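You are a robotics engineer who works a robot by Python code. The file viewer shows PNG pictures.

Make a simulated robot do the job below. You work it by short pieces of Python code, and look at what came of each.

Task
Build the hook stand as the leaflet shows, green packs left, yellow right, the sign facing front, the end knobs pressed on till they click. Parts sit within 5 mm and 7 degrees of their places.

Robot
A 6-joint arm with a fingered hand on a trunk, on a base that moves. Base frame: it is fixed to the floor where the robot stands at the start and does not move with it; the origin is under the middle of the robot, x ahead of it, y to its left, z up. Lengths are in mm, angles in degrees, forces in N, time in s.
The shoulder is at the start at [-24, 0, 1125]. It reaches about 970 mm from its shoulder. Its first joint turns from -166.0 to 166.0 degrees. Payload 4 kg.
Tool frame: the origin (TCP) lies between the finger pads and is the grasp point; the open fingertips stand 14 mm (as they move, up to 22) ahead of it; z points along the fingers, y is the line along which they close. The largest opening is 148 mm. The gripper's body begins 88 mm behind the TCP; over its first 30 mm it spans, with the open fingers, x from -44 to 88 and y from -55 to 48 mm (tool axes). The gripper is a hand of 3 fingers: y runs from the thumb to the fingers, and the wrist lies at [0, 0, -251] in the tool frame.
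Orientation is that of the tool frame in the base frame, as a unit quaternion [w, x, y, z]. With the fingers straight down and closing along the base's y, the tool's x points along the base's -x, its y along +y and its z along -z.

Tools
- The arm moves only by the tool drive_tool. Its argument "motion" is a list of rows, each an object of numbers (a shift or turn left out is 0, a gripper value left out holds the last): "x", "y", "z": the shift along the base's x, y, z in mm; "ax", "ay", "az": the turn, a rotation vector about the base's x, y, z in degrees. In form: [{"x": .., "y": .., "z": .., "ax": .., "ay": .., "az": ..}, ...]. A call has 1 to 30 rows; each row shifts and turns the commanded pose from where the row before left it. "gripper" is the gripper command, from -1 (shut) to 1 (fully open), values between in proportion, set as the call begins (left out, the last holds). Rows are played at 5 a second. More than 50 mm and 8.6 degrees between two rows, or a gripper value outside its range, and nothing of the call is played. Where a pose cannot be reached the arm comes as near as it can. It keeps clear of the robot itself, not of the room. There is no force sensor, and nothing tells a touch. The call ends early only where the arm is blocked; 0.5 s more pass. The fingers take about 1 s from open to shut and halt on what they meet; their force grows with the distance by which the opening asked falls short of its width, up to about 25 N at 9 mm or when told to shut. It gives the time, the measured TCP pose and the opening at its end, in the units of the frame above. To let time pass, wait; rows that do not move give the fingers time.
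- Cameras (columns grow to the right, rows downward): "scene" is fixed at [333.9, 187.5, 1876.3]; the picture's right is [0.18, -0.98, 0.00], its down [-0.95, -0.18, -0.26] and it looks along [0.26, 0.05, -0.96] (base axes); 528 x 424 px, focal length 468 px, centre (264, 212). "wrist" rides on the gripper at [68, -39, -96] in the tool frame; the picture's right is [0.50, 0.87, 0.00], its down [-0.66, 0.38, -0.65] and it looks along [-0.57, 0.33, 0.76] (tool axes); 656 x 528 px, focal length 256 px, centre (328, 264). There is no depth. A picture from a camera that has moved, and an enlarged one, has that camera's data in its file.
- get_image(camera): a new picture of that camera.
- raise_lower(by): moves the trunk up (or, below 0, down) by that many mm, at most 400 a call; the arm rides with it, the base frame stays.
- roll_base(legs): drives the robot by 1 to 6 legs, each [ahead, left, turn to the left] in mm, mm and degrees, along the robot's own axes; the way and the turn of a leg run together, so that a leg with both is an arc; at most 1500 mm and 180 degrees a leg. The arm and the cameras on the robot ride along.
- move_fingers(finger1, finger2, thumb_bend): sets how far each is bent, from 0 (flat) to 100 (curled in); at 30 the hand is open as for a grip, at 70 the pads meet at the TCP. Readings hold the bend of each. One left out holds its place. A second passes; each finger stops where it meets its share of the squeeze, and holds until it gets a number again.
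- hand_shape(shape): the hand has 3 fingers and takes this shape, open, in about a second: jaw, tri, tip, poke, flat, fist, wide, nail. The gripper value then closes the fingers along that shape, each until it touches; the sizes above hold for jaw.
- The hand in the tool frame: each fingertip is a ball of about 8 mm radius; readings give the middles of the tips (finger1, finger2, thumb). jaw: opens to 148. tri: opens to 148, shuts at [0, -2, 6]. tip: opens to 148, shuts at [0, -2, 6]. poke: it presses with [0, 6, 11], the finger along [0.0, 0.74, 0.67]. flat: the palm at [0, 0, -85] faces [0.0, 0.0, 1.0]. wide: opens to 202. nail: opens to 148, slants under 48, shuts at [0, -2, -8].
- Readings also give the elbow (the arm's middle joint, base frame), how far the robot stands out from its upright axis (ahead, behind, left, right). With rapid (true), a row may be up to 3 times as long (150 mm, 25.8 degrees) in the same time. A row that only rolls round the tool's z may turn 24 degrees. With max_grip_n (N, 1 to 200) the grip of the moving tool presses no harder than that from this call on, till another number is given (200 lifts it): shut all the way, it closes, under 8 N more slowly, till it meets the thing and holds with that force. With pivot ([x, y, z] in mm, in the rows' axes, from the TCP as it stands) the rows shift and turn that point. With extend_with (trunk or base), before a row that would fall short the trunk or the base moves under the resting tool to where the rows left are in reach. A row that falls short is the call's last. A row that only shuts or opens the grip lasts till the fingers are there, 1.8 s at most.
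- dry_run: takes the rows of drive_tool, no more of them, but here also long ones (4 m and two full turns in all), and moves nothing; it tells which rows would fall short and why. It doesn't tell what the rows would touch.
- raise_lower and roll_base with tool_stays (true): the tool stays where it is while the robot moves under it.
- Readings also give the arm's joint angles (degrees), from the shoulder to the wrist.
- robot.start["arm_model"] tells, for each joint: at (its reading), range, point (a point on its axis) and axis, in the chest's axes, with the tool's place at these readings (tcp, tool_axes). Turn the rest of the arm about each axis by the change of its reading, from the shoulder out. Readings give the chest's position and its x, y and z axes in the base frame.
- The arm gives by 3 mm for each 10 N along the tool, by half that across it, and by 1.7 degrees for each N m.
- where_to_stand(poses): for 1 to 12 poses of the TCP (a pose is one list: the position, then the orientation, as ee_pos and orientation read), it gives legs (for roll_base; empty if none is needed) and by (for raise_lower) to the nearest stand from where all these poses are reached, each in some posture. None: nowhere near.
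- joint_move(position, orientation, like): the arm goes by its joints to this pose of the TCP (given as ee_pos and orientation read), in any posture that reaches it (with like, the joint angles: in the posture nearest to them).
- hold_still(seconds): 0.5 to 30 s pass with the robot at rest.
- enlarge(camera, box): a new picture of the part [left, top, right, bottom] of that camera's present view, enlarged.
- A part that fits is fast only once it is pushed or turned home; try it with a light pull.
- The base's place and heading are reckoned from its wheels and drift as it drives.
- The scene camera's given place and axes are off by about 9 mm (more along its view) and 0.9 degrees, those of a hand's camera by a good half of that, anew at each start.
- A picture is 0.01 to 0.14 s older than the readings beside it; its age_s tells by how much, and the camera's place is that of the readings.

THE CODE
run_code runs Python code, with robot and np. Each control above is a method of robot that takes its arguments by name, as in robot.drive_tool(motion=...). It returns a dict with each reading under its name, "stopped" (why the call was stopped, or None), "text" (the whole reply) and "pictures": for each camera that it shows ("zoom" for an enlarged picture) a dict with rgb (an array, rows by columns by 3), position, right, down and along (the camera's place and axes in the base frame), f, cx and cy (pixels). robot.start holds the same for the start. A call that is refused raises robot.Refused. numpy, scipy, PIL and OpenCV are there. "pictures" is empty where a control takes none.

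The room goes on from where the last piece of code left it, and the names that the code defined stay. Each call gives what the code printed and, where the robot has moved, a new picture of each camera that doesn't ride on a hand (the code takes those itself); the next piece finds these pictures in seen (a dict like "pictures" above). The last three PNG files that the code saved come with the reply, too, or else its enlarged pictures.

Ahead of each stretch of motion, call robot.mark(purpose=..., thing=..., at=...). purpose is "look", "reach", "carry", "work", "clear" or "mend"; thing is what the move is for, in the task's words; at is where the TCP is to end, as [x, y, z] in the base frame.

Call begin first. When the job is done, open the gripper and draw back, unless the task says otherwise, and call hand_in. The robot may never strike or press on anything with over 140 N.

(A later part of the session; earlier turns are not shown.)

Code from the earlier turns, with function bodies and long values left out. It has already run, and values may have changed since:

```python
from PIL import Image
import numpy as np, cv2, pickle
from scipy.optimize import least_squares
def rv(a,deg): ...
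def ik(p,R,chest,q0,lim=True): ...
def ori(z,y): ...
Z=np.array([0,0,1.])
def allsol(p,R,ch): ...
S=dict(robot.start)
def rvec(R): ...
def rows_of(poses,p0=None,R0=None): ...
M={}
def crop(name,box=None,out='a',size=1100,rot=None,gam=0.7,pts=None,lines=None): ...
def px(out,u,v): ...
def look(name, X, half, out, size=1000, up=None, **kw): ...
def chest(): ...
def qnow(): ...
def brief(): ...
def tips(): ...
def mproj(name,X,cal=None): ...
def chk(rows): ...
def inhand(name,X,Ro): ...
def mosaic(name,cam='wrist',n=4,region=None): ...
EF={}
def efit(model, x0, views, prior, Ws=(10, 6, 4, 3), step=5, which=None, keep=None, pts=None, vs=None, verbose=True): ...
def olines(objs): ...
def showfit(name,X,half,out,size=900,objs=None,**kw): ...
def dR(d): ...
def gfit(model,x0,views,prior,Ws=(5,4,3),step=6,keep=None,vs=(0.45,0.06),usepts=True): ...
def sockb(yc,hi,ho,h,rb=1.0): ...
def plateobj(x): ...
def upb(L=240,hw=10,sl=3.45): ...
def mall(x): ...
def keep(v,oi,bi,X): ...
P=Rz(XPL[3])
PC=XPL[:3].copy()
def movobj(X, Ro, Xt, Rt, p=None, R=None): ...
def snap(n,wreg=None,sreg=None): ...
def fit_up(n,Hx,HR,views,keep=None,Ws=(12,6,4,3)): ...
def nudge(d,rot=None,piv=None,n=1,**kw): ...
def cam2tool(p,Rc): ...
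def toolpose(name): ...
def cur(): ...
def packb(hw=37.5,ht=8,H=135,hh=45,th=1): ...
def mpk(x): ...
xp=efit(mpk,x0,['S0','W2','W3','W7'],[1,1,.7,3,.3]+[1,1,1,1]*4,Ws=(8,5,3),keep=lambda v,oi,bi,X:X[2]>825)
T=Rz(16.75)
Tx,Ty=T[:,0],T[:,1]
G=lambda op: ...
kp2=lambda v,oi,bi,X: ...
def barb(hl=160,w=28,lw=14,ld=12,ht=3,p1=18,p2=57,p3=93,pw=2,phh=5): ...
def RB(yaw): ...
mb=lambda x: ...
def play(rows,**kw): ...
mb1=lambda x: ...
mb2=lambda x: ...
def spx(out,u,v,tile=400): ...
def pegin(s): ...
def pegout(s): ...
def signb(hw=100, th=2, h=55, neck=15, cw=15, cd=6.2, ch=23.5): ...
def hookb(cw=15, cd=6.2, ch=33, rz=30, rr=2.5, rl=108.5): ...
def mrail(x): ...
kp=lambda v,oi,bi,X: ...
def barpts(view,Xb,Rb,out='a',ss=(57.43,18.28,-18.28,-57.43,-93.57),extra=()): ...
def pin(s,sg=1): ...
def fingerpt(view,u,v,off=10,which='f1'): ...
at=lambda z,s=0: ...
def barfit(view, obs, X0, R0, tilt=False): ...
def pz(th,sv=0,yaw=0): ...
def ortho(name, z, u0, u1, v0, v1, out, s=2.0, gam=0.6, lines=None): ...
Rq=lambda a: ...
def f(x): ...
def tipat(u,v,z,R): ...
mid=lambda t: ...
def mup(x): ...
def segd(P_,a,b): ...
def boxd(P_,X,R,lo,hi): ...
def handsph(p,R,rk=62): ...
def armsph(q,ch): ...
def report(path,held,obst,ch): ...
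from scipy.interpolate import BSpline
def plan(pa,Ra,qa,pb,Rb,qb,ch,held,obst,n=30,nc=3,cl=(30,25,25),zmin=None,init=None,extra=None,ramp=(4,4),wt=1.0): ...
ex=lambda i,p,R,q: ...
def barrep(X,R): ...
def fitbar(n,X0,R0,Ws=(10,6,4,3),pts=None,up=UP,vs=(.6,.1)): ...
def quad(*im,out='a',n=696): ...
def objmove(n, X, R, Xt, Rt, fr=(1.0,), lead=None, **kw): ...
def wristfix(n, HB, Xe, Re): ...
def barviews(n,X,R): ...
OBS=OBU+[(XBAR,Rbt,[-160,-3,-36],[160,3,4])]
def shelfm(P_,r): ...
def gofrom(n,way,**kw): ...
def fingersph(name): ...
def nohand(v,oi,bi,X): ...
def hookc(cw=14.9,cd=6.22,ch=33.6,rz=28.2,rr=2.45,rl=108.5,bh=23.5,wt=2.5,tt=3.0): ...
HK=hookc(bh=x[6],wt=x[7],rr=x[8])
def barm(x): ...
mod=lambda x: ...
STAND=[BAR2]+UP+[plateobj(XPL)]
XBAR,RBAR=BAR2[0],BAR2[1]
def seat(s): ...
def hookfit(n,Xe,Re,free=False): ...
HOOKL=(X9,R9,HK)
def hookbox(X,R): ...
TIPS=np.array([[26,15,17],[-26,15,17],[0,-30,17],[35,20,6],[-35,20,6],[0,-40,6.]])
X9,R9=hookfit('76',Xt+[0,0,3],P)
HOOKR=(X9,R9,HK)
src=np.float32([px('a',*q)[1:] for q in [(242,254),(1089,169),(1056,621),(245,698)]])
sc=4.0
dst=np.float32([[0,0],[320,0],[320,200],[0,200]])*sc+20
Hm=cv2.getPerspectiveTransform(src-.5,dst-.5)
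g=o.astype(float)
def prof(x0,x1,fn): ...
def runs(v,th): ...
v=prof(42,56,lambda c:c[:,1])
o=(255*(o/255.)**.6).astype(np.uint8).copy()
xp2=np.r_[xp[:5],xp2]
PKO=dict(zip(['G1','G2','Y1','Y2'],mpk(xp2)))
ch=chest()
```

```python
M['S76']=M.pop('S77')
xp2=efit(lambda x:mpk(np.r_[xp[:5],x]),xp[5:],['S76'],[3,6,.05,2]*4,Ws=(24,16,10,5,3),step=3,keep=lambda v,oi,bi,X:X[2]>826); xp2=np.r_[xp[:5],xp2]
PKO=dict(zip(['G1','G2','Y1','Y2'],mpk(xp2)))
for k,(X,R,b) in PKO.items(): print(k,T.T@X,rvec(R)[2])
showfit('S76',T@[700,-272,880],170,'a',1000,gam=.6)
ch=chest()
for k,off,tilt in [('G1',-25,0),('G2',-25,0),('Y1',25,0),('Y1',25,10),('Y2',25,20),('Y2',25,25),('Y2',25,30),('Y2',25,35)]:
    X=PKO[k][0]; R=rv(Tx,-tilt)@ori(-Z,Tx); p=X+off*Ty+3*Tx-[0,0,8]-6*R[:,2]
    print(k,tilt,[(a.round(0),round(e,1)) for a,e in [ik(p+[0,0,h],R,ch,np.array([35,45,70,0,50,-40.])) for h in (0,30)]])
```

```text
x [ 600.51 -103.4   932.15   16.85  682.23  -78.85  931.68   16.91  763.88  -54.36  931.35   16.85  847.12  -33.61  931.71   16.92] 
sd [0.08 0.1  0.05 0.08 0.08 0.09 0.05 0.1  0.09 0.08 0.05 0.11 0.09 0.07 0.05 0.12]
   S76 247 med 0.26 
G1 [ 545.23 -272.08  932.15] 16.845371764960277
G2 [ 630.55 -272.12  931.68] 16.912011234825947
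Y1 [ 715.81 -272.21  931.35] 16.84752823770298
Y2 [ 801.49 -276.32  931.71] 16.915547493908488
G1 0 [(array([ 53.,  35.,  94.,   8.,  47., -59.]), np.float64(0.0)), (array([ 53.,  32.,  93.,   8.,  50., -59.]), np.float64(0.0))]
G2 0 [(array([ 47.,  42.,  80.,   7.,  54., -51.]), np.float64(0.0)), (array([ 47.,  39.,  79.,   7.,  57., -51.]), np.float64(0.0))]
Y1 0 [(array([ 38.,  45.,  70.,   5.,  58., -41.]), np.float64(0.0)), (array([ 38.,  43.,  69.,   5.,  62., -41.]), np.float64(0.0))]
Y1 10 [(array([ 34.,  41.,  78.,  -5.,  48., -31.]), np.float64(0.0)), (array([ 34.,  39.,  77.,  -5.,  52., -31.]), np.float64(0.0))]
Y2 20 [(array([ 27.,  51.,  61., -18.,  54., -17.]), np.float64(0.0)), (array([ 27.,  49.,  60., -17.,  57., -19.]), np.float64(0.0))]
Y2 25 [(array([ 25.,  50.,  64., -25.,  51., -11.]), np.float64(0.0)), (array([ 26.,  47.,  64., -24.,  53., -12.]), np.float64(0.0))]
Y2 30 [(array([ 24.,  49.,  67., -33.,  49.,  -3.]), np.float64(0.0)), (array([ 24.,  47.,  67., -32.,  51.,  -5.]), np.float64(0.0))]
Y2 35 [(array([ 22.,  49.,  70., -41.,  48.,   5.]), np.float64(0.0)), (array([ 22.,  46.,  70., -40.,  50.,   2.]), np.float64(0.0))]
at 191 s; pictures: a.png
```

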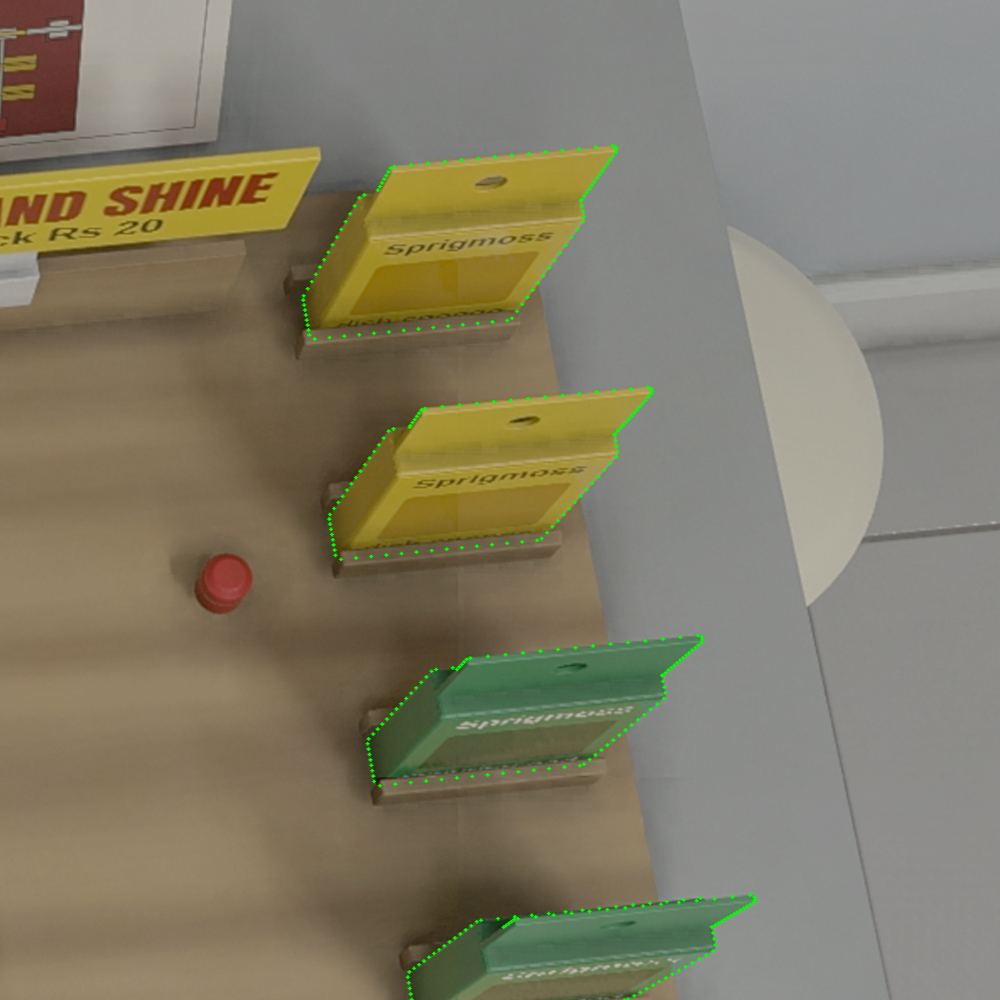

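```python
OBH=OBS+hookbox(*HOOKL[:2])+hookbox(*HOOKR[:2])
def packbox(X,R): return [(X,R,[-9,-38,-125],[9,38,-38]),(X,R,[-1.2,-38,-38],[1.2,38,0])]
OBR2=[(T@[0,0,0],T,[806,-208,806],[816,126,857]),(T@[0,0,0],T,[804,-217,806],[818,-17,930])]
def obst(skip=()): return OBH+OBR2+sum([packbox(X,R) for k,(X,R,b) in PKO.items() if k not in skip],[])
def packgrasp(k,off,tilt=0):
    X,Rk,_=PKO[k]; R=rv(Rk[:,0],-tilt)@ori(-Z,Rk[:,0]); return X+off*Rk[:,1]+2*Rk[:,0]-[0,0,8.5]-5.5*R[:,2],R
p0,R0=toolpose('W76'); ch=chest(); p1=p0+[0,0,30]; qa=ik(p1,R0,ch,qnow())[0]
pg,Rg=packgrasp('G1',-25); pb=pg+[0,0,34]; qb=ik(pb,Rg,ch,np.array([53,32,93,8,50,-59.]))[0]
path=plan(p1,R0,qa,pb,Rg,qb,ch,TIPS,obst(),n=16,nc=3,cl=(28,25,30),ramp=(2,2),init=[[-8,0,115,0,55,25],[18,0,120,3,50,-10],[45,18,102,7,50,-48]])
report(path,TIPS,obst(),ch)
way=[(p0+[0,0,3],R0),(p0+[0,0,3],R0),(p0+[0,0,12],R0),(p1,R0)]+[(p,R) for p,R,q in path]+[(pg+[0,0,18],Rg),(pg+[0,0,5],Rg),(pg,Rg)]
rows=rows_of(way,p0,R0); rows[2]['z']+=2.3; chk(rows)
```

```text
cost 448 rows 15
0 [   8.  -93. 1086.] q [-16.   8. 105.   1.  62.  35.] held 20 hand 39 arm 222 self 202 shelf 20 zmin 1068 vmax 328
1 [  12. -135. 1094.] q [-10.   6. 107.   2.  64.  27.] held 28 hand 45 arm 231 self 202 shelf 19 zmin 1076 vmax 286
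2 [  21. -178. 1092.] q [ -4.   5. 108.   2.  65.  19.] held 30 hand 51 arm 231 self 202 shelf 21 zmin 1073 vmax 243
3 [  32. -219. 1084.] q [  2.   5. 109.   3.  64.  12.] held 52 hand 54 arm 231 self 202 shelf 26 zmin 1065 vmax 200
4 [  44. -259. 1072.] q [  8.   7. 109.   3.  64.   5.] held 84 hand 72 arm 233 self 202 shelf 33 zmin 1053 vmax 158
5 [  54. -298. 1059.] q [ 14.   9. 109.   3.  62.  -2.] held 122 hand 104 arm 241 self 202 shelf 43 zmin 1039 vmax 116
6 [  64. -339. 1045.] q [ 19.  11. 109.   3.  61.  -9.] held 160 hand 132 arm 253 self 202 shelf 54 zmin 1026 vmax 75
7 [  73. -379. 1033.] q [ 24.  13. 108.   3.  59. -16.] held 185 hand 160 arm 272 self 202 shelf 66 zmin 1013 vmax 33
8 [  80. -420. 1021.] q [ 29.  16. 107.   3.  58. -23.] held 145 hand 131 arm 296 self 202 shelf 75 zmin 1002 vmax -9
9 [  86. -462. 1011.] q [ 34.  18. 105.   3.  57. -30.] held 107 hand 97 arm 287 self 202 shelf 86 zmin 991 vmax -51
10 [  92. -504. 1001.] q [ 39.  21. 103.   4.  55. -36.] held 77 hand 72 arm 268 self 202 shelf 98 zmin 982 vmax -92
11 [  97. -545.  990.] q [ 44.  24. 100.   5.  54. -43.] held 56 hand 62 arm 254 self 202 shelf 111 zmin 972 vmax -134
12 [ 100. -587.  980.] q [ 48.  27.  97.   6.  53. -50.] held 34 hand 58 arm 241 self 202 shelf 127 zmin 962 vmax -174
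13 [ 103. -629.  968.] q [ 52.  30.  94.   7.  51. -56.] held 28 hand 46 arm 229 self 202 shelf 141 zmin 951 vmax -214
14 [ 104. -645.  963.] q [ 54.  32.  93.   8.  51. -59.] held 21 hand 39 arm 224 self 202 shelf 146 zmin 946 vmax -229
22 rows; max 43.3 2.5
every row is in reach
fingertips at the last pose, as now bent (base frame): [[610.0, -120.0, 926.0], [613.0, -130.0, 925.0], [590.0, -132.0, 925.0]]
at 191 s; pictures: scene
```

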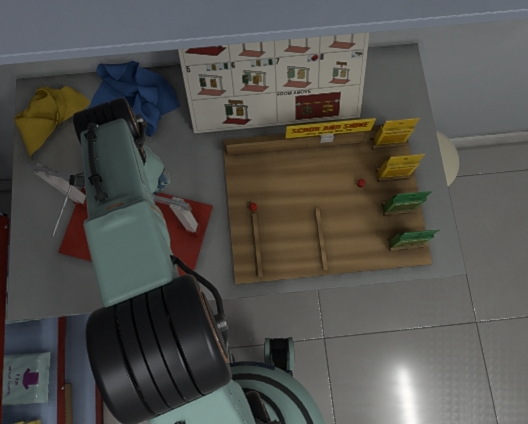

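```python
robot.mark(purpose='clear',thing='hook (right)',at=list(p1))
play(rows[:2],gripper=G(40),max_grip_n=200); print(S['fingertips'])
assert S['finger_gap']>28
robot.mark(purpose='reach',thing='green pack (back)',at=list(pg))
play(rows[2:]); print(S['fingertips'])
snap('77',sreg=[0,90,270,300])
efit(lambda x:list(PKO.values()),[0.],['W77'],[1],Ws=(20,12,6,4,3),keep=lambda v,oi,bi,X:X[2]>826,vs=(1.5,.2),step=2.5); print(inhand('W77',*PKO['G1'][:2])[0])
showfit('W77',PKO['G1'][0]-[0,0,20],60,'a',1000,gam=.55); crop('S77',[0,450,1000,1200],'b',1000,gam=.6);
```

```text
t 191.8 p [ 545.46  446.44 1052.01] z [-0.037, 0.023, -0.999] y [0.997, -0.064, -0.038] gap 32.9 q [-17.4  10.9 106.8   0.1  56.1  37.2] stop None
[[14.5, 8.7, 5.2], [-14.4, 9.0, 4.4], [0.5, -29.5, 6.2]]
t 196.2 p [ 609.68 -127.84  929.86] z [0.005, 0.0, -1.0] y [0.957, 0.29, 0.004] gap 40.6 q [ 53.4  34.7  94.1   8.6  46.8 -59.5] stop None
[[24.0, 14.0, 6.5], [-23.5, 14.7, 6.7], [-0.5, -27.8, 5.5]]
x [0.] 
sd [1.]
   W77 161 med 0.37 [-0.29 -0.46  1.34 -0.09  0.09 -0.21]
[26.64 -0.93 -1.01]
at 196 s; pictures: scene, a.png, b.png
```

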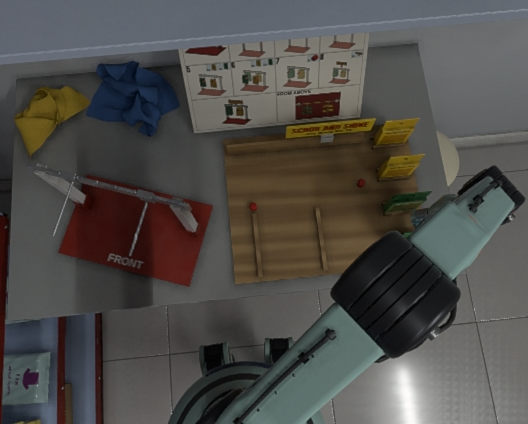

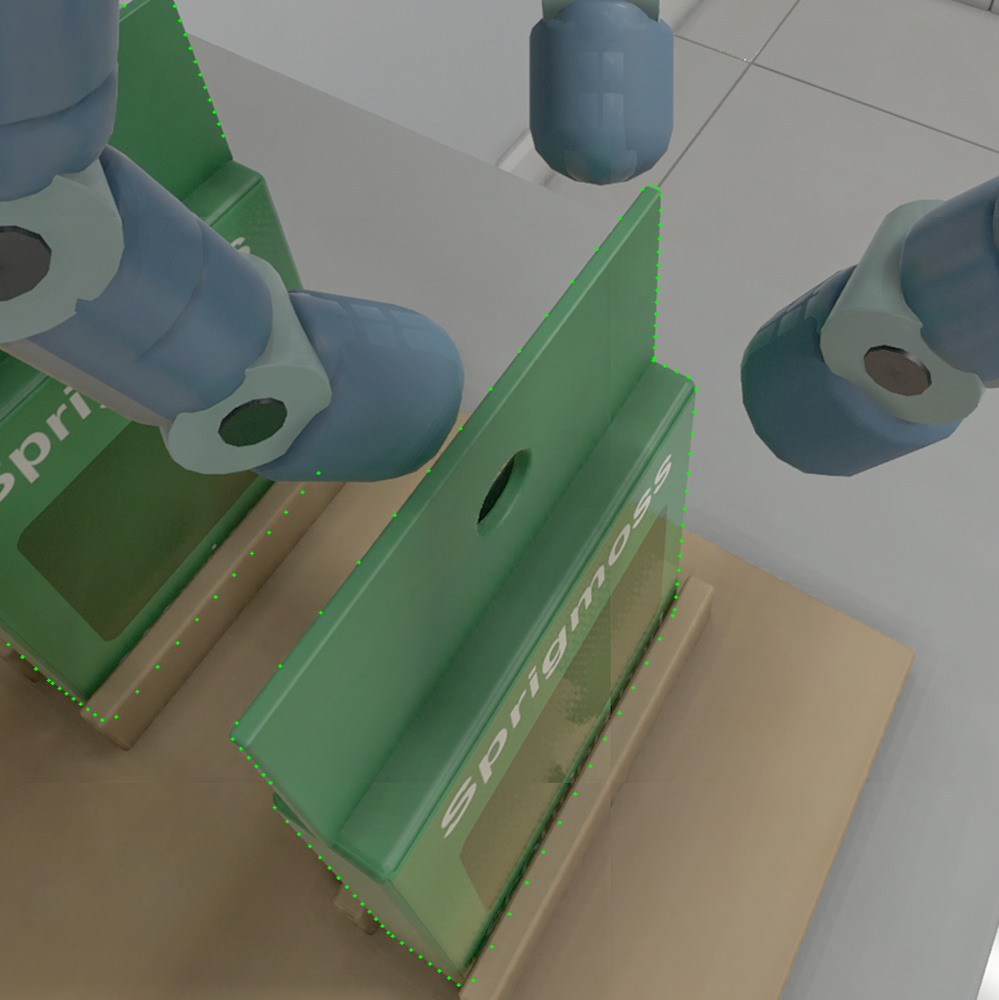

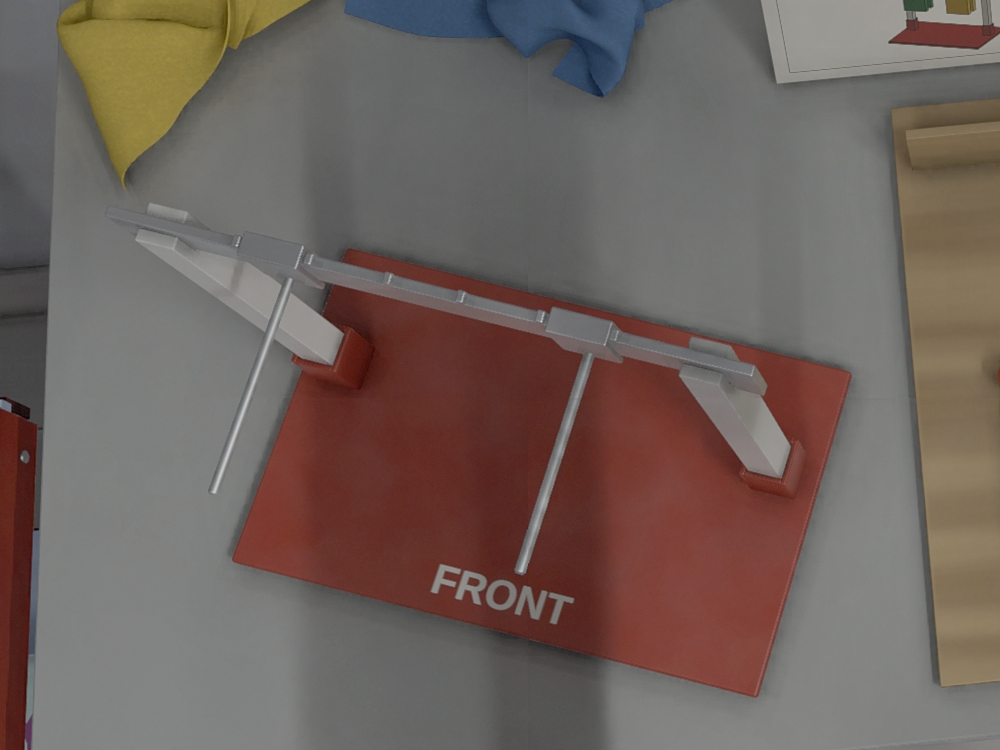

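```python
import inspect
print(brief())
```

```text
t 196.2 p [ 609.68 -127.84  929.86] z [0.005, 0.0, -1.0] y [0.957, 0.29, 0.004] gap 40.6 q [ 53.4  34.7  94.1   8.6  46.8 -59.5] stop None
None
at 196 s; pictures: none, as the robot has not moved
```

```python
robot.mark(purpose='reach',thing='green pack (back)',at=[610.2,-126.1,928])
nudge(-2*Z+1.5*Ty+1*Tx,gripper=G(20))
play([{}],gripper=-1,max_grip_n=12)
print(tips())
snap('78'); X,R,b=PKO['G1']; look('W78',X-40*Z,90,'a'); crop('W78',[0,0,2624,2112],'b',1000)
```

```text
t 196.9 p [ 608.98 -124.64  928.7 ] z [0.004, 0.001, -1.0] y [0.957, 0.289, 0.004] gap 24.3 q [ 53.2  34.7  94.5   8.6  46.3 -59.4] stop None
t 198.2 p [ 609.72 -124.93  928.02] z [0.005, 0.001, -1.0] y [0.957, 0.289, 0.005] gap 1.6 q [ 53.1  34.7  94.4   8.6  46.4 -59.4] stop None
[[ 612.6  -115.7   923.24]
 [ 615.99 -128.99  922.15]
 [ 599.62 -127.36  921.47]]
at 198 s; pictures: scene, a.png, b.png
```

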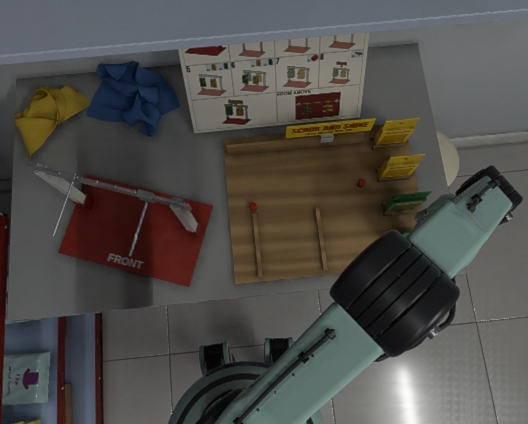

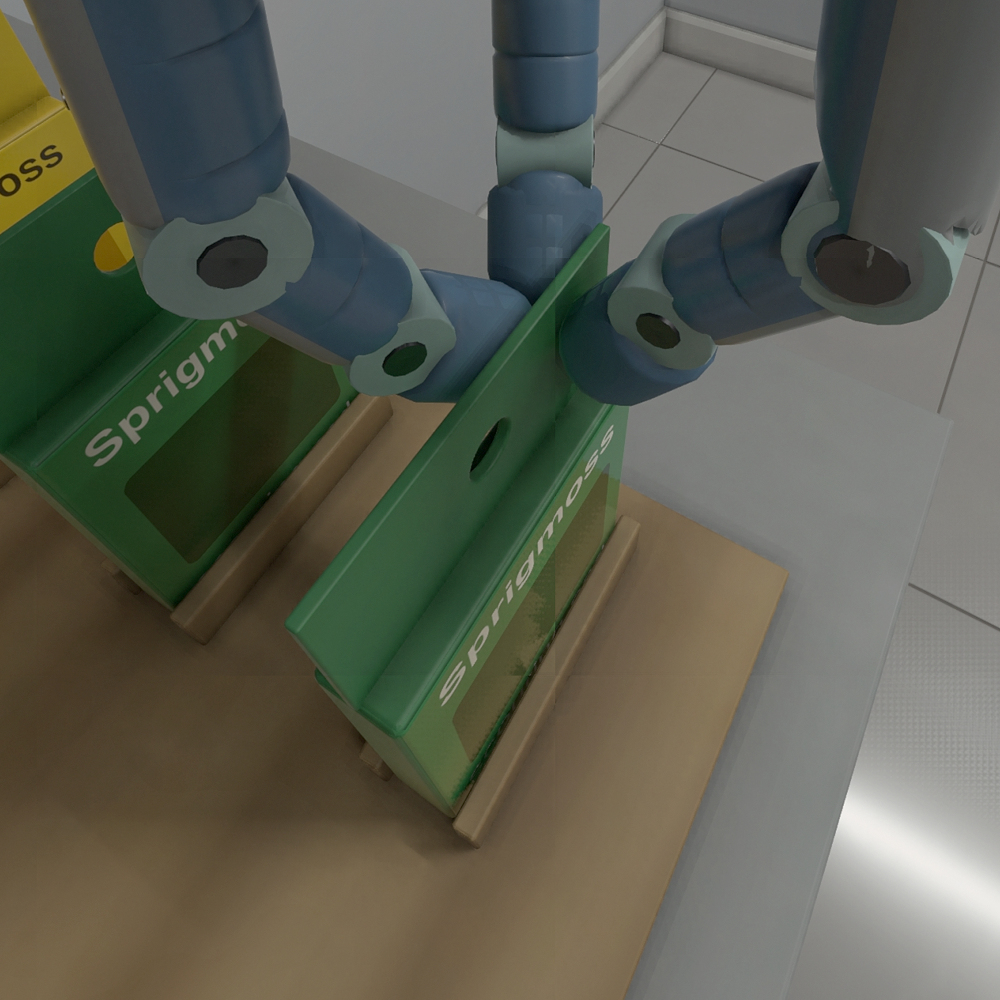

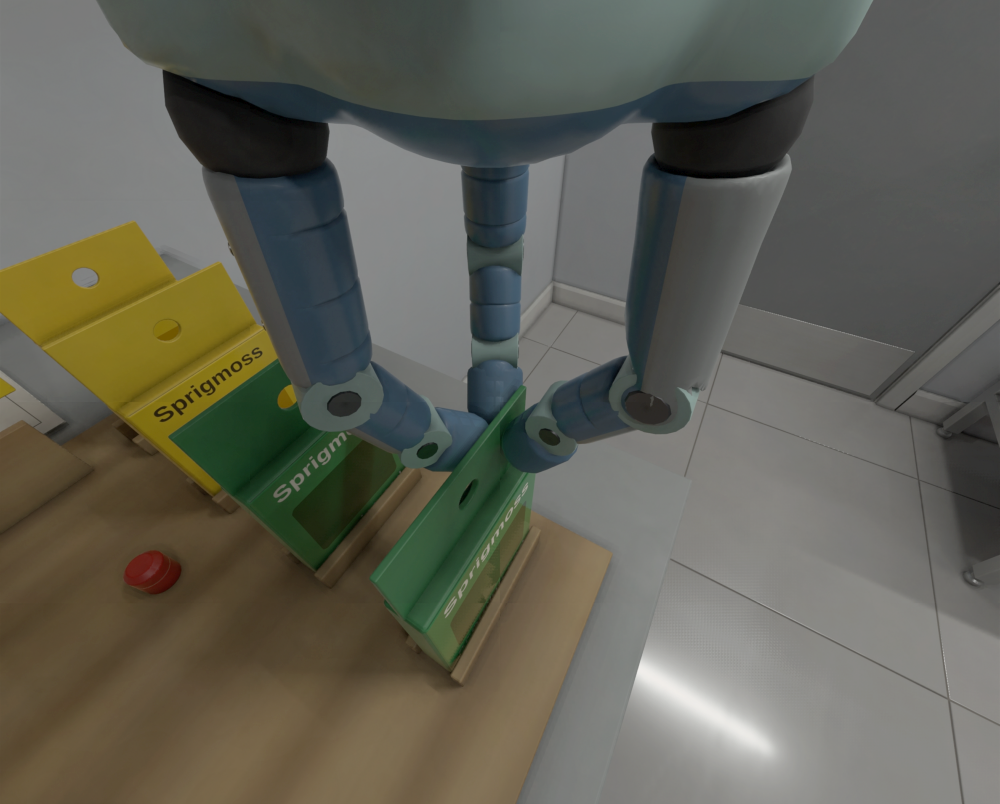

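```python
X,R,b=PKO['G1']; PB=b
p,Rr=toolpose('W78'); X0=p+Rr@[26.6-1.5,-1.9,-3]
x=efit(lambda x:[(X0+x[:3],dR(x[3:])@R,PB)],np.zeros(6),['W78'],[3,3,3,4,4,4],Ws=(24,14,8,5,3),step=2)
Xp,Rp=X0+x[:3],dR(x[3:])@R; print(inhand('W78',Xp,Rp)[0],rvec(inhand('W78',Xp,Rp)[1]@np.array([[0,1,0],[1,0,0],[0,0,-1.]]).T))
showfit('W78',Xp-40*Z,80,'a')
mosaic('S78','scene',region=[0,90,270,300])
x=efit(lambda x:[(HOOKL[0]+x[:3],dR(x[3:6])@HOOKL[1],HK),(HOOKR[0]+x[6:9],dR(x[9:12])@HOOKR[1],HK)]+STAND,np.zeros(12),['S78'],[1,2,.3,.5,.5,2]*2,Ws=(8,5,3),step=2,which=[0,1])
showfit('S78',XBAR-60*P[:,0]-30*Z,170,'b')
for h in EF['objs'][:2]: print(P.T@(h[0]-XBAR),P.T@rvec(h[1]@P.T), P.T@(h[0]+h[1]@[-114.7,0,-28.2]-XBAR))
```

```text
x [-0.58 -0.14  0.64  0.01 -0.34 -1.06] 
sd [0.09 0.04 0.2  0.03 0.05 0.08]
   W78 66 med 0.24 
[25.13 -2.49 -3.64] [-0.07 -0.06  1.04]
x [-0.47 -0.16 -0.06 -0.62 -1.86  0.03 -0.73  0.01 -0.06  0.62 -1.81 -0.28] 
sd [0.09 0.18 0.3  0.3  0.17 0.12 0.09 0.14 0.3  0.27 0.15 0.08]
   S78 221 med 0.39 
[-0.34 76.    4.54] [-1.53 -1.59 -0.24] [-114.21   75.67  -26.82]
[ -0.27 -76.04   3.57] [-0.07 -1.58 -0.03] [-114.15  -76.01  -27.78]
at 198 s; pictures: a.png, b.png
```

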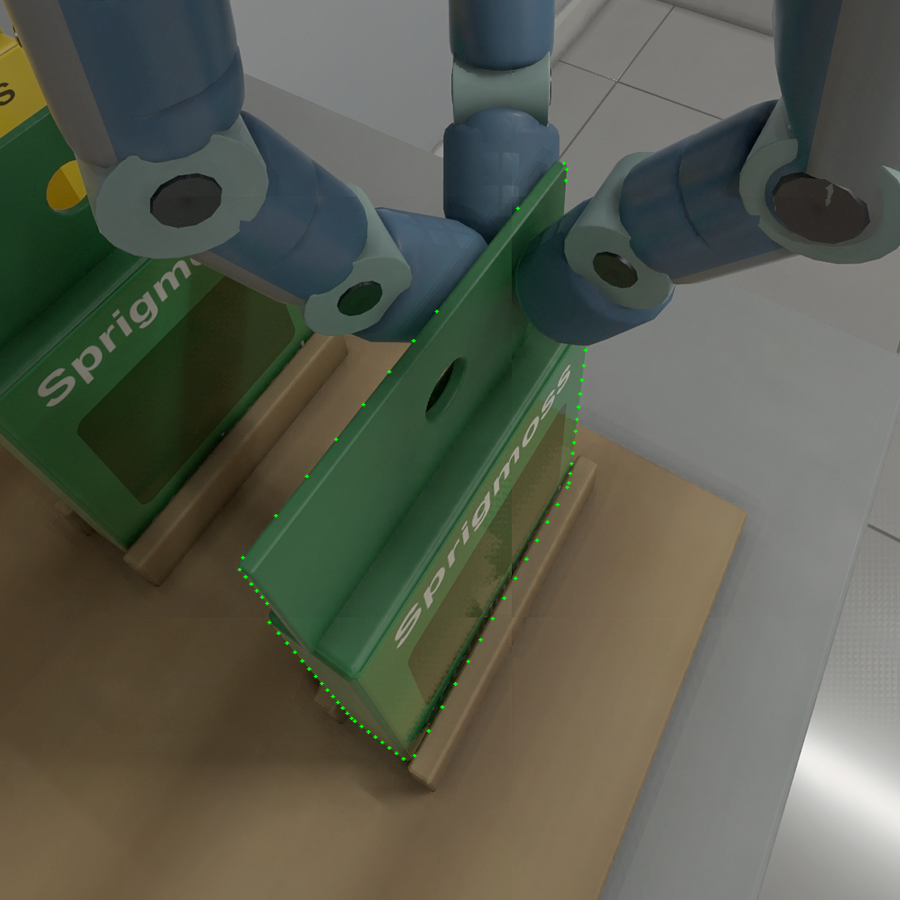

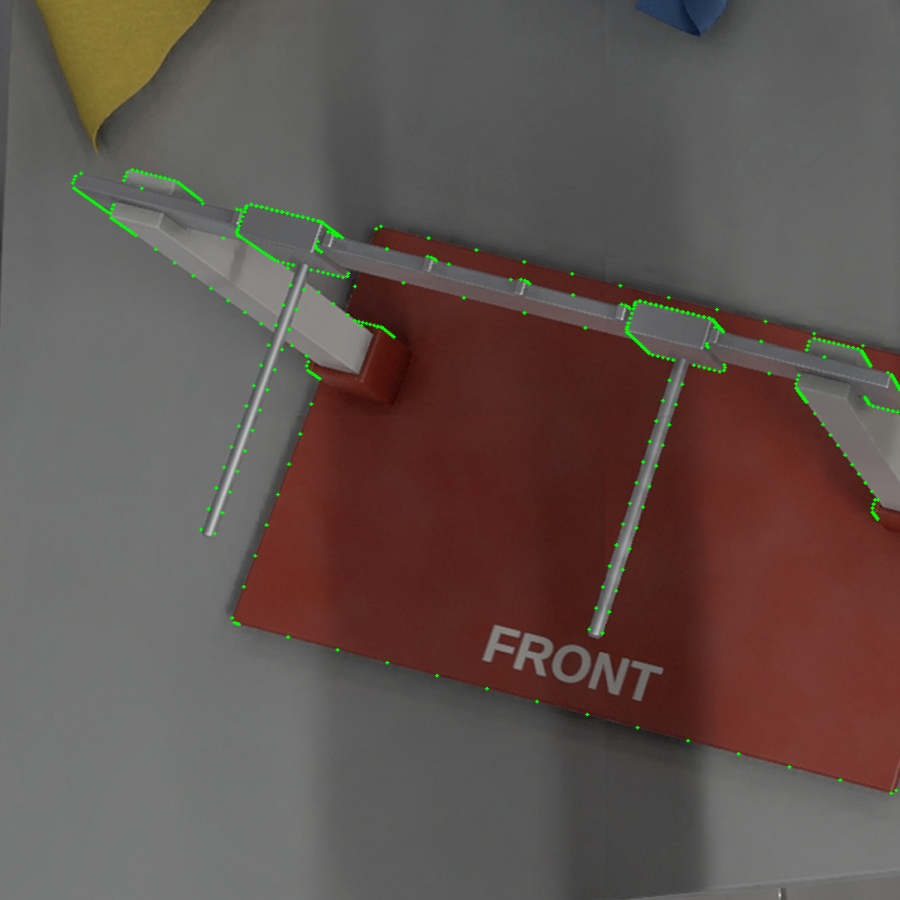

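```python
HOOKL=(EF['objs'][0][0],EF['objs'][0][1],HK); HOOKR=(EF['objs'][1][0],EF['objs'][1][1],HK)
HP=inhand('W78',Xp,Rp)
def rodpt(H,s): return H[0]+H[1]@[-s,0,-28.2]
def packpts(HP):
    g=np.array([[x,y,z] for x in(-9,9) for y in(-38,-19,0,19,38) for z in(-125,-96,-67,-38)]+[[0,y,z] for y in(-38,0,38) for z in(-19,0)])
    return HP[0]+g@HP[1].T
def packtool(HP,Xt,Rt): R=Rt@HP[1].T; return Xt-R@HP[0],R
pb,Rb=packtool(HP,rodpt(HOOKL,134)+17*Z,P); ch=chest()
p0,R0=cur(); pa=p0+40*Z; qa=ik(pa,R0,ch,qnow()); print(qa)
qb=ik(pb,Rb,ch,np.array([-20,30,95,0,50,-60.])); print(qb); print(allsol(pb,Rb,ch))
```

```text
(array([ 53.59,  31.18,  93.36,   8.11,  51.02, -58.94]), np.float64(1.2789769243681803e-13))
(array([-43.55,  13.78, 107.31,  -6.4 ,  53.54,  65.67]), np.float64(2.5421149729252077e-13))
[array([-43.55,  13.78, 107.31,  -6.4 ,  53.54,  65.66]), array([ -43.55,   13.79,  107.28,  173.59,  -53.55, -114.32]), array([ -43.55,  104.07,  -83.18,  168.58, -153.11, -128.36])]
at 198 s; pictures: none, as the robot has not moved
```

```python
qa=ik(pa,R0,ch,qnow())[0]; qb=ik(pb,Rb,ch,np.array([-43,14,107,-6,53,65.]))[0]
OB=obst(skip=('G1',)); held=packpts(HP)
path=plan(pa,R0,qa,pb,Rb,qb,ch,held,OB,cl=(45,35,25)); report(path,held,OB,ch)
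rows=rows_of([(p0+10*Z,R0),(p0+25*Z,R0),(pa,R0)]+[(p,R) for p,R,q in path]); chk(rows)
```

```text
cost 9634 rows 23
0 [  97. -628.  968.] q [ 53.  30.  95.   8.  52. -57.] held 69 hand 61 arm 239 self 189 shelf 143 zmin 846 vmax -212
1 [  82. -587.  970.] q [ 49.  29.  97.   7.  56. -53.] held 75 hand 59 arm 236 self 189 shelf 134 zmin 848 vmax -161
2 [  73. -546.  979.] q [ 45.  27.  99.   6.  60. -47.] held 84 hand 59 arm 238 self 189 shelf 121 zmin 857 vmax -115
3 [  80. -507.  994.] q [ 40.  25.  99.   4.  63. -39.] held 92 hand 63 arm 252 self 189 shelf 98 zmin 873 vmax -81
4 [ 105. -476. 1009.] q [ 35.  24.  96.   3.  65. -31.] held 94 hand 81 arm 274 self 189 shelf 73 zmin 888 vmax -63
5 [ 134. -447. 1022.] q [ 31.  24.  93.   2.  65. -24.] held 104 hand 108 arm 278 self 189 shelf 52 zmin 901 vmax -51
6 [ 162. -415. 1032.] q [ 27.  25.  89.   2.  65. -17.] held 113 hand 125 arm 261 self 189 shelf 36 zmin 910 vmax -29
7 [ 186. -380. 1038.] q [ 23.  25.  86.   2.  64. -11.] held 74 hand 116 arm 244 self 189 shelf 26 zmin 916 vmax -1
8 [ 201. -340. 1039.] q [19. 26. 84.  2. 64. -5.] held 48 hand 110 arm 228 self 189 shelf 18 zmin 917 vmax 32
9 [ 207. -298. 1034.] q [15. 28. 83.  3. 64.  1.] held 39 hand 107 arm 211 self 189 shelf 13 zmin 913 vmax 70
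10 [ 204. -255. 1026.] q [11. 29. 82.  3. 64.  7.] held 49 hand 96 arm 196 self 189 shelf 14 zmin 904 vmax 109
11 [ 193. -215. 1016.] q [ 7. 29. 82.  3. 64. 12.] held 40 hand 93 arm 183 self 189 shelf 15 zmin 894 vmax 150
12 [ 177. -176. 1007.] q [ 3. 30. 83.  4. 64. 17.] held 41 hand 98 arm 174 self 189 shelf 14 zmin 885 vmax 190
13 [ 155. -140.  998.] q [-1. 30. 84.  4. 63. 22.] held 59 hand 74 arm 170 self 189 shelf 16 zmin 877 vmax 231
14 [ 130. -105.  992.] q [-6. 30. 85.  4. 63. 27.] held 92 hand 53 arm 171 self 189 shelf 19 zmin 870 vmax 272
15 [101. -74. 987.] q [-10.  30.  87.   4.  63.  31.] held 73 hand 25 arm 163 self 189 shelf 24 zmin 866 vmax 313
16 [ 69. -45. 986.] q [-15.  29.  90.   3.  62.  36.] held 68 hand -3 arm 146 self 189 shelf 31 zmin 864 vmax 352
17 [ 35. -19. 988.] q [-19.  28.  92.   2.  61.  42.] held 37 hand -7 arm 134 self 189 shelf 42 zmin 864 vmax 389
18 [ -2.   3. 993.] q [-24.  26.  95.   1.  60.  47.] held 19 hand -8 arm 129 self 189 shelf 52 zmin 869 vmax 425
19 [ -40.   22. 1002.] q [-30.  23.  98.  -1.  58.  52.] held 25 hand -15 arm 137 self 189 shelf 64 zmin 878 vmax 457
20 [ -78.   37. 1015.] q [-35.  20. 102.  -3.  57.  58.] held 15 hand -8 arm 155 self 189 shelf 77 zmin 891 vmax 485
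21 [-116.   48. 1032.] q [-41.  16. 106.  -5.  54.  63.] held 3 hand 5 arm 189 self 189 shelf 94 zmin 909 vmax 507
22 [-131.   52. 1040.] q [-44.  14. 107.  -6.  54.  66.] held 18 hand 14 arm 200 self 189 shelf 102 zmin 918 vmax 515
26 rows; max 43.1 5.0
every row is in reach
fingertips at the last pose, as now bent (base frame): [[419.0, 589.0, 1035.0], [419.0, 576.0, 1034.0], [404.0, 583.0, 1034.0]]
at 198 s; pictures: scene
```

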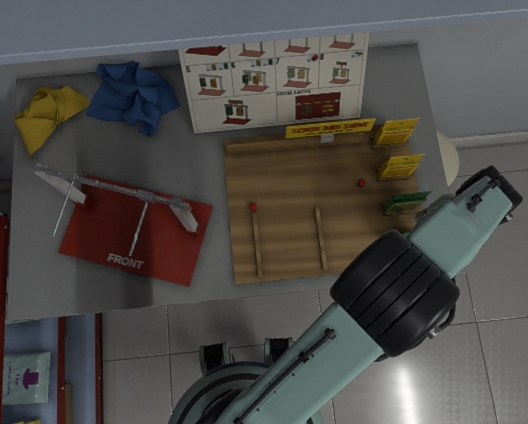

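```python
def PP(x,y,z): return PC+P@[x,y,z-807.8]
def curve(ctrl,Ra,Rb,q0,ch,mm=44,deg=8.1,rspan=(0,1),k=3):
    C=np.array(ctrl,float); k=min(k,len(C)-1); kn=np.r_[[0]*k,np.linspace(0,1,len(C)-k+1),[1]*k]; sp=BSpline(kn,C,k)
    t=np.linspace(0,1,401); pts=sp(t); s=np.r_[0,np.cumsum(np.linalg.norm(np.diff(pts,axis=0),axis=1))]; sn=s/s[-1]
    a=rvec(Rb@Ra.T); w=np.clip((sn-rspan[0])/(rspan[1]-rspan[0]),0,1); w=.5*w+.5*(3*w**2-2*w**3)
    L=np.r_[0,np.cumsum(np.maximum(np.diff(s)/mm,np.diff(w)*np.linalg.norm(a)/deg))]
    N=int(np.ceil(L[-1]+1.2)); ww=np.ones(N); ww[0]=.4; ww[-1]=.4; c=np.cumsum(ww)/ww.sum()*L[-1]
    out=[]; q=np.array(q0,float)
    for ci in c:
        ti=np.interp(ci,L,t); p=sp(ti); R=dR(a*np.interp(ti,t,w))@Ra; q,e=ik(p,R,ch,q); out.append((p,R,q))
        if e>.5: print('ik err',e)
    return out
path=curve([pa,pa+25*Z+20*Ty-10*Tx,PP(-120,-380,1030),PP(-200,-100,1040),PP(-185,40,1040),pb],R0,Rb,qa,ch); report(path,held,OB,ch)
rows=rows_of([(p0+8*Z,R0),(p0+22*Z,R0),(pa,R0)]+[(p,R) for p,R,q in path]); chk(rows)
print({k:v for k,v in S.items() if 'stand' in k or 'out' in k or 'extent' in k}, list(S.keys()))
```

```text
ik err 3.6813353554784225
ik err 0.6287893391423203
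0 [  94. -633.  977.] q [ 53.  29.  96.   8.  51. -59.] held 72 hand 71 arm 251 self 189 shelf 149 zmin 856 vmax -214
1 [  67. -602.  989.] q [ 52.  22. 104.   8.  49. -57.] held 87 hand 90 arm 267 self 189 shelf 152 zmin 868 vmax -175
2 [  41. -569.  998.] q [ 50.  17. 112.   8.  46. -55.] held 103 hand 106 arm 281 self 189 shelf 158 zmin 876 vmax -134
3 [  15. -535. 1004.] q [ 48.  11. 119.   8.  45. -52.] held 128 hand 123 arm 297 self 189 shelf 166 zmin 883 vmax -93
4 [ -11. -501. 1010.] q [ 46.   6. 126.   8.  43. -48.] held 161 hand 148 arm 303 self 189 shelf 174 zmin 888 vmax -52
5 [ -36. -466. 1014.] q [ 42.   0. 132.   8.  43. -43.] held 197 hand 178 arm 303 self 189 shelf 180 zmin 893 vmax -10
6 [ -59. -431. 1019.] q [ 37.  -5. 137.   7.  42. -37.] held 221 hand 201 arm 292 self 189 shelf 186 zmin 897 vmax 32
7 [ -82. -394. 1023.] q [ 31. -11. 141.   6.  43. -29.] held 195 hand 172 arm 272 self 189 shelf 190 zmin 901 vmax 75
8 [-103. -357. 1026.] q [ 23. -15. 145.   4.  43. -18.] held 173 hand 147 arm 255 self 189 shelf 194 zmin 905 vmax 118
9 [-123. -319. 1029.] q [ 13. -19. 147.   2.  44.  -5.] held 158 hand 128 arm 242 self 179 shelf 196 zmin 908 vmax 161
10 [-140. -279. 1032.] q [  1. -20. 147.   0.  46.   9.] held 143 hand 117 arm 231 self 168 shelf 196 zmin 910 vmax 204
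11 [-155. -239. 1034.] q [-11. -20. 147.  -2.  46.  24.] held 108 hand 99 arm 227 self 168 shelf 195 zmin 913 vmax 248
12 [-167. -198. 1036.] q [-22. -18. 145.  -4.  46.  37.] held 79 hand 64 arm 227 self 178 shelf 192 zmin 914 vmax 291
13 [-176. -156. 1037.] q [-31. -14. 142.  -5.  46.  48.] held 65 hand 37 arm 215 self 189 shelf 187 zmin 916 vmax 334
14 [-183. -113. 1038.] q [-38.  -9. 137.  -6.  46.  57.] held 67 hand 35 arm 209 self 189 shelf 179 zmin 917 vmax 377
15 [-186.  -71. 1039.] q [-42.  -4. 132.  -7.  47.  63.] held 67 hand 45 arm 208 self 189 shelf 169 zmin 918 vmax 418
16 [-185.  -28. 1040.] q [-46.   1. 125.  -7.  48.  67.] held 74 hand 32 arm 212 self 189 shelf 156 zmin 918 vmax 459
17 [-175.   14. 1040.] q [-47.   7. 118.  -7.  50.  69.] held 58 hand 27 arm 212 self 189 shelf 138 zmin 918 vmax 494
18 [-147.   46. 1040.] q [-45.  12. 110.  -7.  53.  67.] held 34 hand 10 arm 202 self 189 shelf 112 zmin 918 vmax 515
19 [-131.   52. 1040.] q [-44.  14. 107.  -6.  54.  66.] held 18 hand 14 arm 200 self 189 shelf 102 zmin 918 vmax 515
23 rows; max 43.0 1.3
would fall short: row 14 (row 14: joint 3 at its end (1 is at the shoulder); short by 32.0 mm and 1.0 degrees; another posture of the arm reaches the last pose; with extend_with the robot looks for a place from which the rows are in reach)
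fingertips at the last pose, as now bent (base frame): [[420.0, 589.0, 1035.0], [419.0, 576.0, 1034.0], [404.0, 583.0, 1034.0]]
{"joints allow a turn about the tool's z of": [230.0, -110.0], 'stands out': [364.0, 278.0, 342.0, 489.0]} ['stopped', 'text', 'time', 'ee_pos', 'orientation', 'finger_gap', 'shape', 'bend', 'fingertips', 'joint angles', 'elbow', "joints allow a turn about the tool's z of", 'trunk travel left (down, up)', 'robot x, y, heading', 'stands out', 'chest position', 'chest axes']
at 198 s; pictures: scene
```

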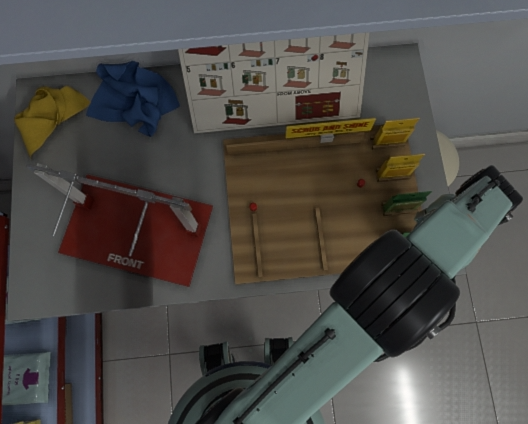

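```python
path=curve([pa,pa+25*Z+25*Ty,PP(10,-380,1030),PP(-150,-200,1040),PP(-182,-60,1040),PP(-172,45,1040),pb],R0,Rb,qa,ch); report(path,held,OB,ch)
rows=rows_of([(p0+8*Z,R0),(p0+22*Z,R0),(pa,R0)]+[(p,R) for p,R,q in path]); chk(rows)
```

```text
0 [  99. -630.  977.] q [ 53.  29.  96.   8.  51. -58.] held 66 hand 67 arm 249 self 189 shelf 145 zmin 856 vmax -213
1 [  85. -593.  991.] q [ 50.  24. 102.   8.  50. -55.] held 67 hand 78 arm 262 self 189 shelf 139 zmin 869 vmax -173
2 [  70. -555. 1000.] q [ 47.  19. 108.   8.  48. -51.] held 72 hand 86 arm 273 self 189 shelf 136 zmin 878 vmax -131
3 [  54. -516. 1007.] q [ 44.  14. 114.   7.  47. -46.] held 94 hand 97 arm 287 self 189 shelf 134 zmin 886 vmax -89
4 [  38. -478. 1013.] q [ 40.   9. 119.   7.  46. -41.] held 127 hand 120 arm 303 self 189 shelf 133 zmin 892 vmax -47
5 [  20. -440. 1019.] q [ 35.   5. 123.   6.  45. -35.] held 164 hand 150 arm 295 self 189 shelf 134 zmin 897 vmax -5
6 [   1. -403. 1023.] q [ 30.   1. 128.   5.  45. -28.] held 183 hand 170 arm 269 self 189 shelf 135 zmin 902 vmax 37
7 [ -20. -367. 1027.] q [ 24.  -3. 131.   4.  45. -20.] held 148 hand 134 arm 246 self 189 shelf 137 zmin 906 vmax 79
8 [ -43. -331. 1031.] q [ 17.  -7. 135.   3.  45. -12.] held 120 hand 102 arm 228 self 189 shelf 140 zmin 909 vmax 121
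9 [ -66. -297. 1034.] q [ 10. -10. 138.   2.  45.  -2.] held 102 hand 78 arm 216 self 189 shelf 146 zmin 912 vmax 162
10 [ -91. -263. 1036.] q [  1. -13. 140.   0.  45.   9.] held 100 hand 69 arm 209 self 189 shelf 153 zmin 915 vmax 203
11 [-115. -228. 1038.] q [ -8. -14. 141.  -2.  46.  21.] held 87 hand 78 arm 209 self 189 shelf 160 zmin 916 vmax 245
12 [-137. -192. 1039.] q [-18. -14. 141.  -3.  46.  33.] held 58 hand 53 arm 213 self 189 shelf 166 zmin 917 vmax 286
13 [-155. -154. 1040.] q [-27. -12. 139.  -5.  46.  44.] held 45 hand 23 arm 213 self 189 shelf 168 zmin 918 vmax 329
14 [-167. -114. 1040.] q [-35.  -8. 135.  -6.  47.  54.] held 52 hand 22 arm 207 self 189 shelf 166 zmin 919 vmax 371
15 [-173.  -72. 1040.] q [-40.  -4. 131.  -7.  47.  60.] held 55 hand 38 arm 206 self 189 shelf 159 zmin 919 vmax 413
16 [-175.  -30. 1040.] q [-44.   2. 125.  -7.  49.  65.] held 64 hand 23 arm 210 self 189 shelf 149 zmin 919 vmax 453
17 [-169.   12. 1040.] q [-46.   7. 118.  -7.  50.  68.] held 53 hand 24 arm 211 self 189 shelf 135 zmin 919 vmax 491
18 [-147.   46. 1040.] q [-45.  12. 110.  -7.  53.  67.] held 33 hand 10 arm 202 self 189 shelf 112 zmin 918 vmax 515
19 [-131.   52. 1040.] q [-44.  14. 107.  -6.  54.  66.] held 18 hand 14 arm 200 self 189 shelf 102 zmin 918 vmax 515
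23 rows; max 42.1 1.3
every row is in reach
fingertips at the last pose, as now bent (base frame): [[420.0, 589.0, 1035.0], [419.0, 576.0, 1034.0], [404.0, 583.0, 1034.0]]
at 198 s; pictures: scene
```

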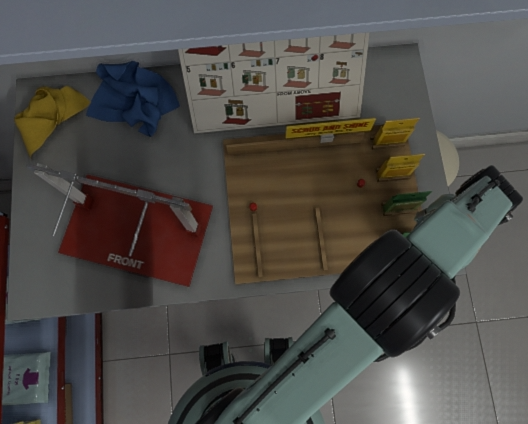

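```python
robot.mark(purpose='carry',thing='green pack (back)',at=[float(v) for v in packtool(HP,rodpt(HOOKL,38.3)+13.5*Z,P)[0]])
play(rows[:3])
def packfit(n,HP,prior=(1.5,1,1.5,4,4,3),Ws=(16,10,6,4,3),others=[]):
    p,R=toolpose('W'+n); X,Ro=p+R@HP[0],R@HP[1]
    x=efit(lambda x:[(X+x[:3],dR(x[3:])@Ro,PB)]+others,np.zeros(6),['W'+n],prior,Ws=Ws,step=1.5,which=[0])
    X,Ro=X+x[:3],dR(x[3:])@Ro; H=inhand('W'+n,X,Ro); print('in hand',H[0],'turn',rvec(H[1]@HP[1].T)); return X,Ro,H
snap('79'); X,Ro,H=packfit('79',HP); showfit('W79',X-40*Z,80,'a')
```

```text
t 199.3 p [ 609.54 -124.87  968.5 ] z [0.005, 0.001, -1.0] y [0.957, 0.289, 0.005] gap 0.1 q [ 53.6  31.1  93.3   8.1  51.1 -58.9] stop None
x [ 2.03 -0.09 -3.29  0.68  1.69  1.52] 
sd [0.24 0.06 0.58 0.05 0.08 0.12]
   W79 50 med 0.66 
in hand [24.45 -0.59 -0.34] turn [ 1.42  1.15 -1.51]
at 199 s; pictures: scene, a.png
```

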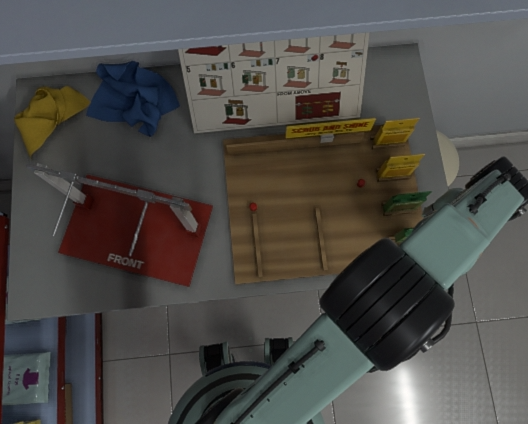

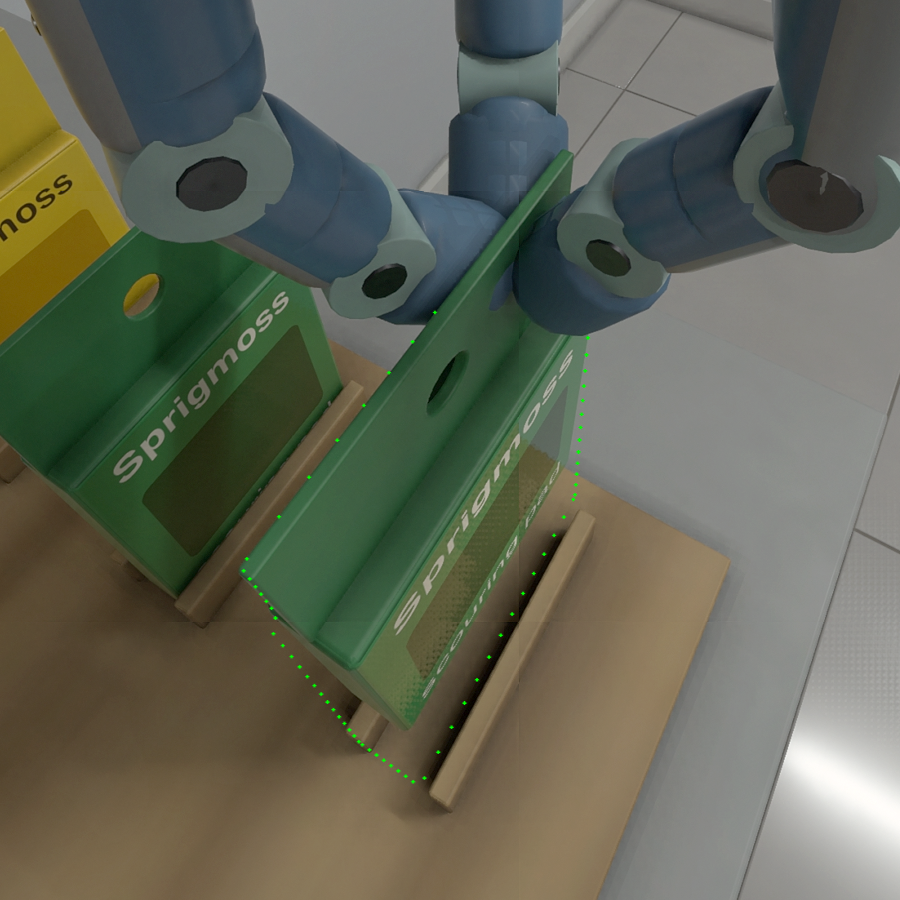

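```python
def packfit2(n,HP,obs,others=[]):
    # obs: [(model point, (view,u,v))]
    p,R=toolpose('W'+n); X,Ro=p+R@HP[0],R@HP[1]
    s=least_squares(lambda x:np.r_[np.concatenate([(mproj(o[0],X+x[:3]+dR(x[3:])@Ro@np.array(m,float))-o[1:])/3 for m,o in obs]),x/np.array([3,3,3,10,10,10])],np.zeros(6)); print(s.x,s.fun.round(1))
    H=inhand('W'+n,X+s.x[:3],dR(s.x[3:])@Ro); return packfit(n,H,Ws=(8,5,3),others=others)
X,Ro,H=packfit2('79',HP,[((0,37.9,0),px('a',244,568)),((0,-37.9,0),px('a',568,151)),((-8.8,37.9,-125.3),px('a',410,729)),((-8.8,37.9,-37.6),px('a',357,668)),((-8.8,-37.9,-125.3),px('a',570,464))])
print(rvec(H[1]@HP[1].T)); showfit('W79',X-40*Z,80,'a'); print(tips(),S['bend'])
```

```text
[ 1.55 -0.61 -2.04 -1.55 -2.53 -0.58] [-0.9  0.1 -0.  -0.4  0.1 -1.5  1.5  0.1 -0.8  2.1  0.5 -0.2 -0.7 -0.2 -0.3 -0.1]
x [-0.92  0.62  1.37  0.09 -0.34  0.34] 
sd [0.19 0.04 0.49 0.03 0.07 0.11]
   W79 64 med 0.17 
in hand [24.96 -1.89 -2.97] turn [-0.36 -0.01 -0.34]
[-2.33 -2.21  0.23]
[[ 611.21 -117.89  963.72]
 [ 614.7  -128.75  963.82]
 [ 600.96 -128.2   962.36]] [71.0, 70.0, 70.0]
at 199 s; pictures: a.png
```

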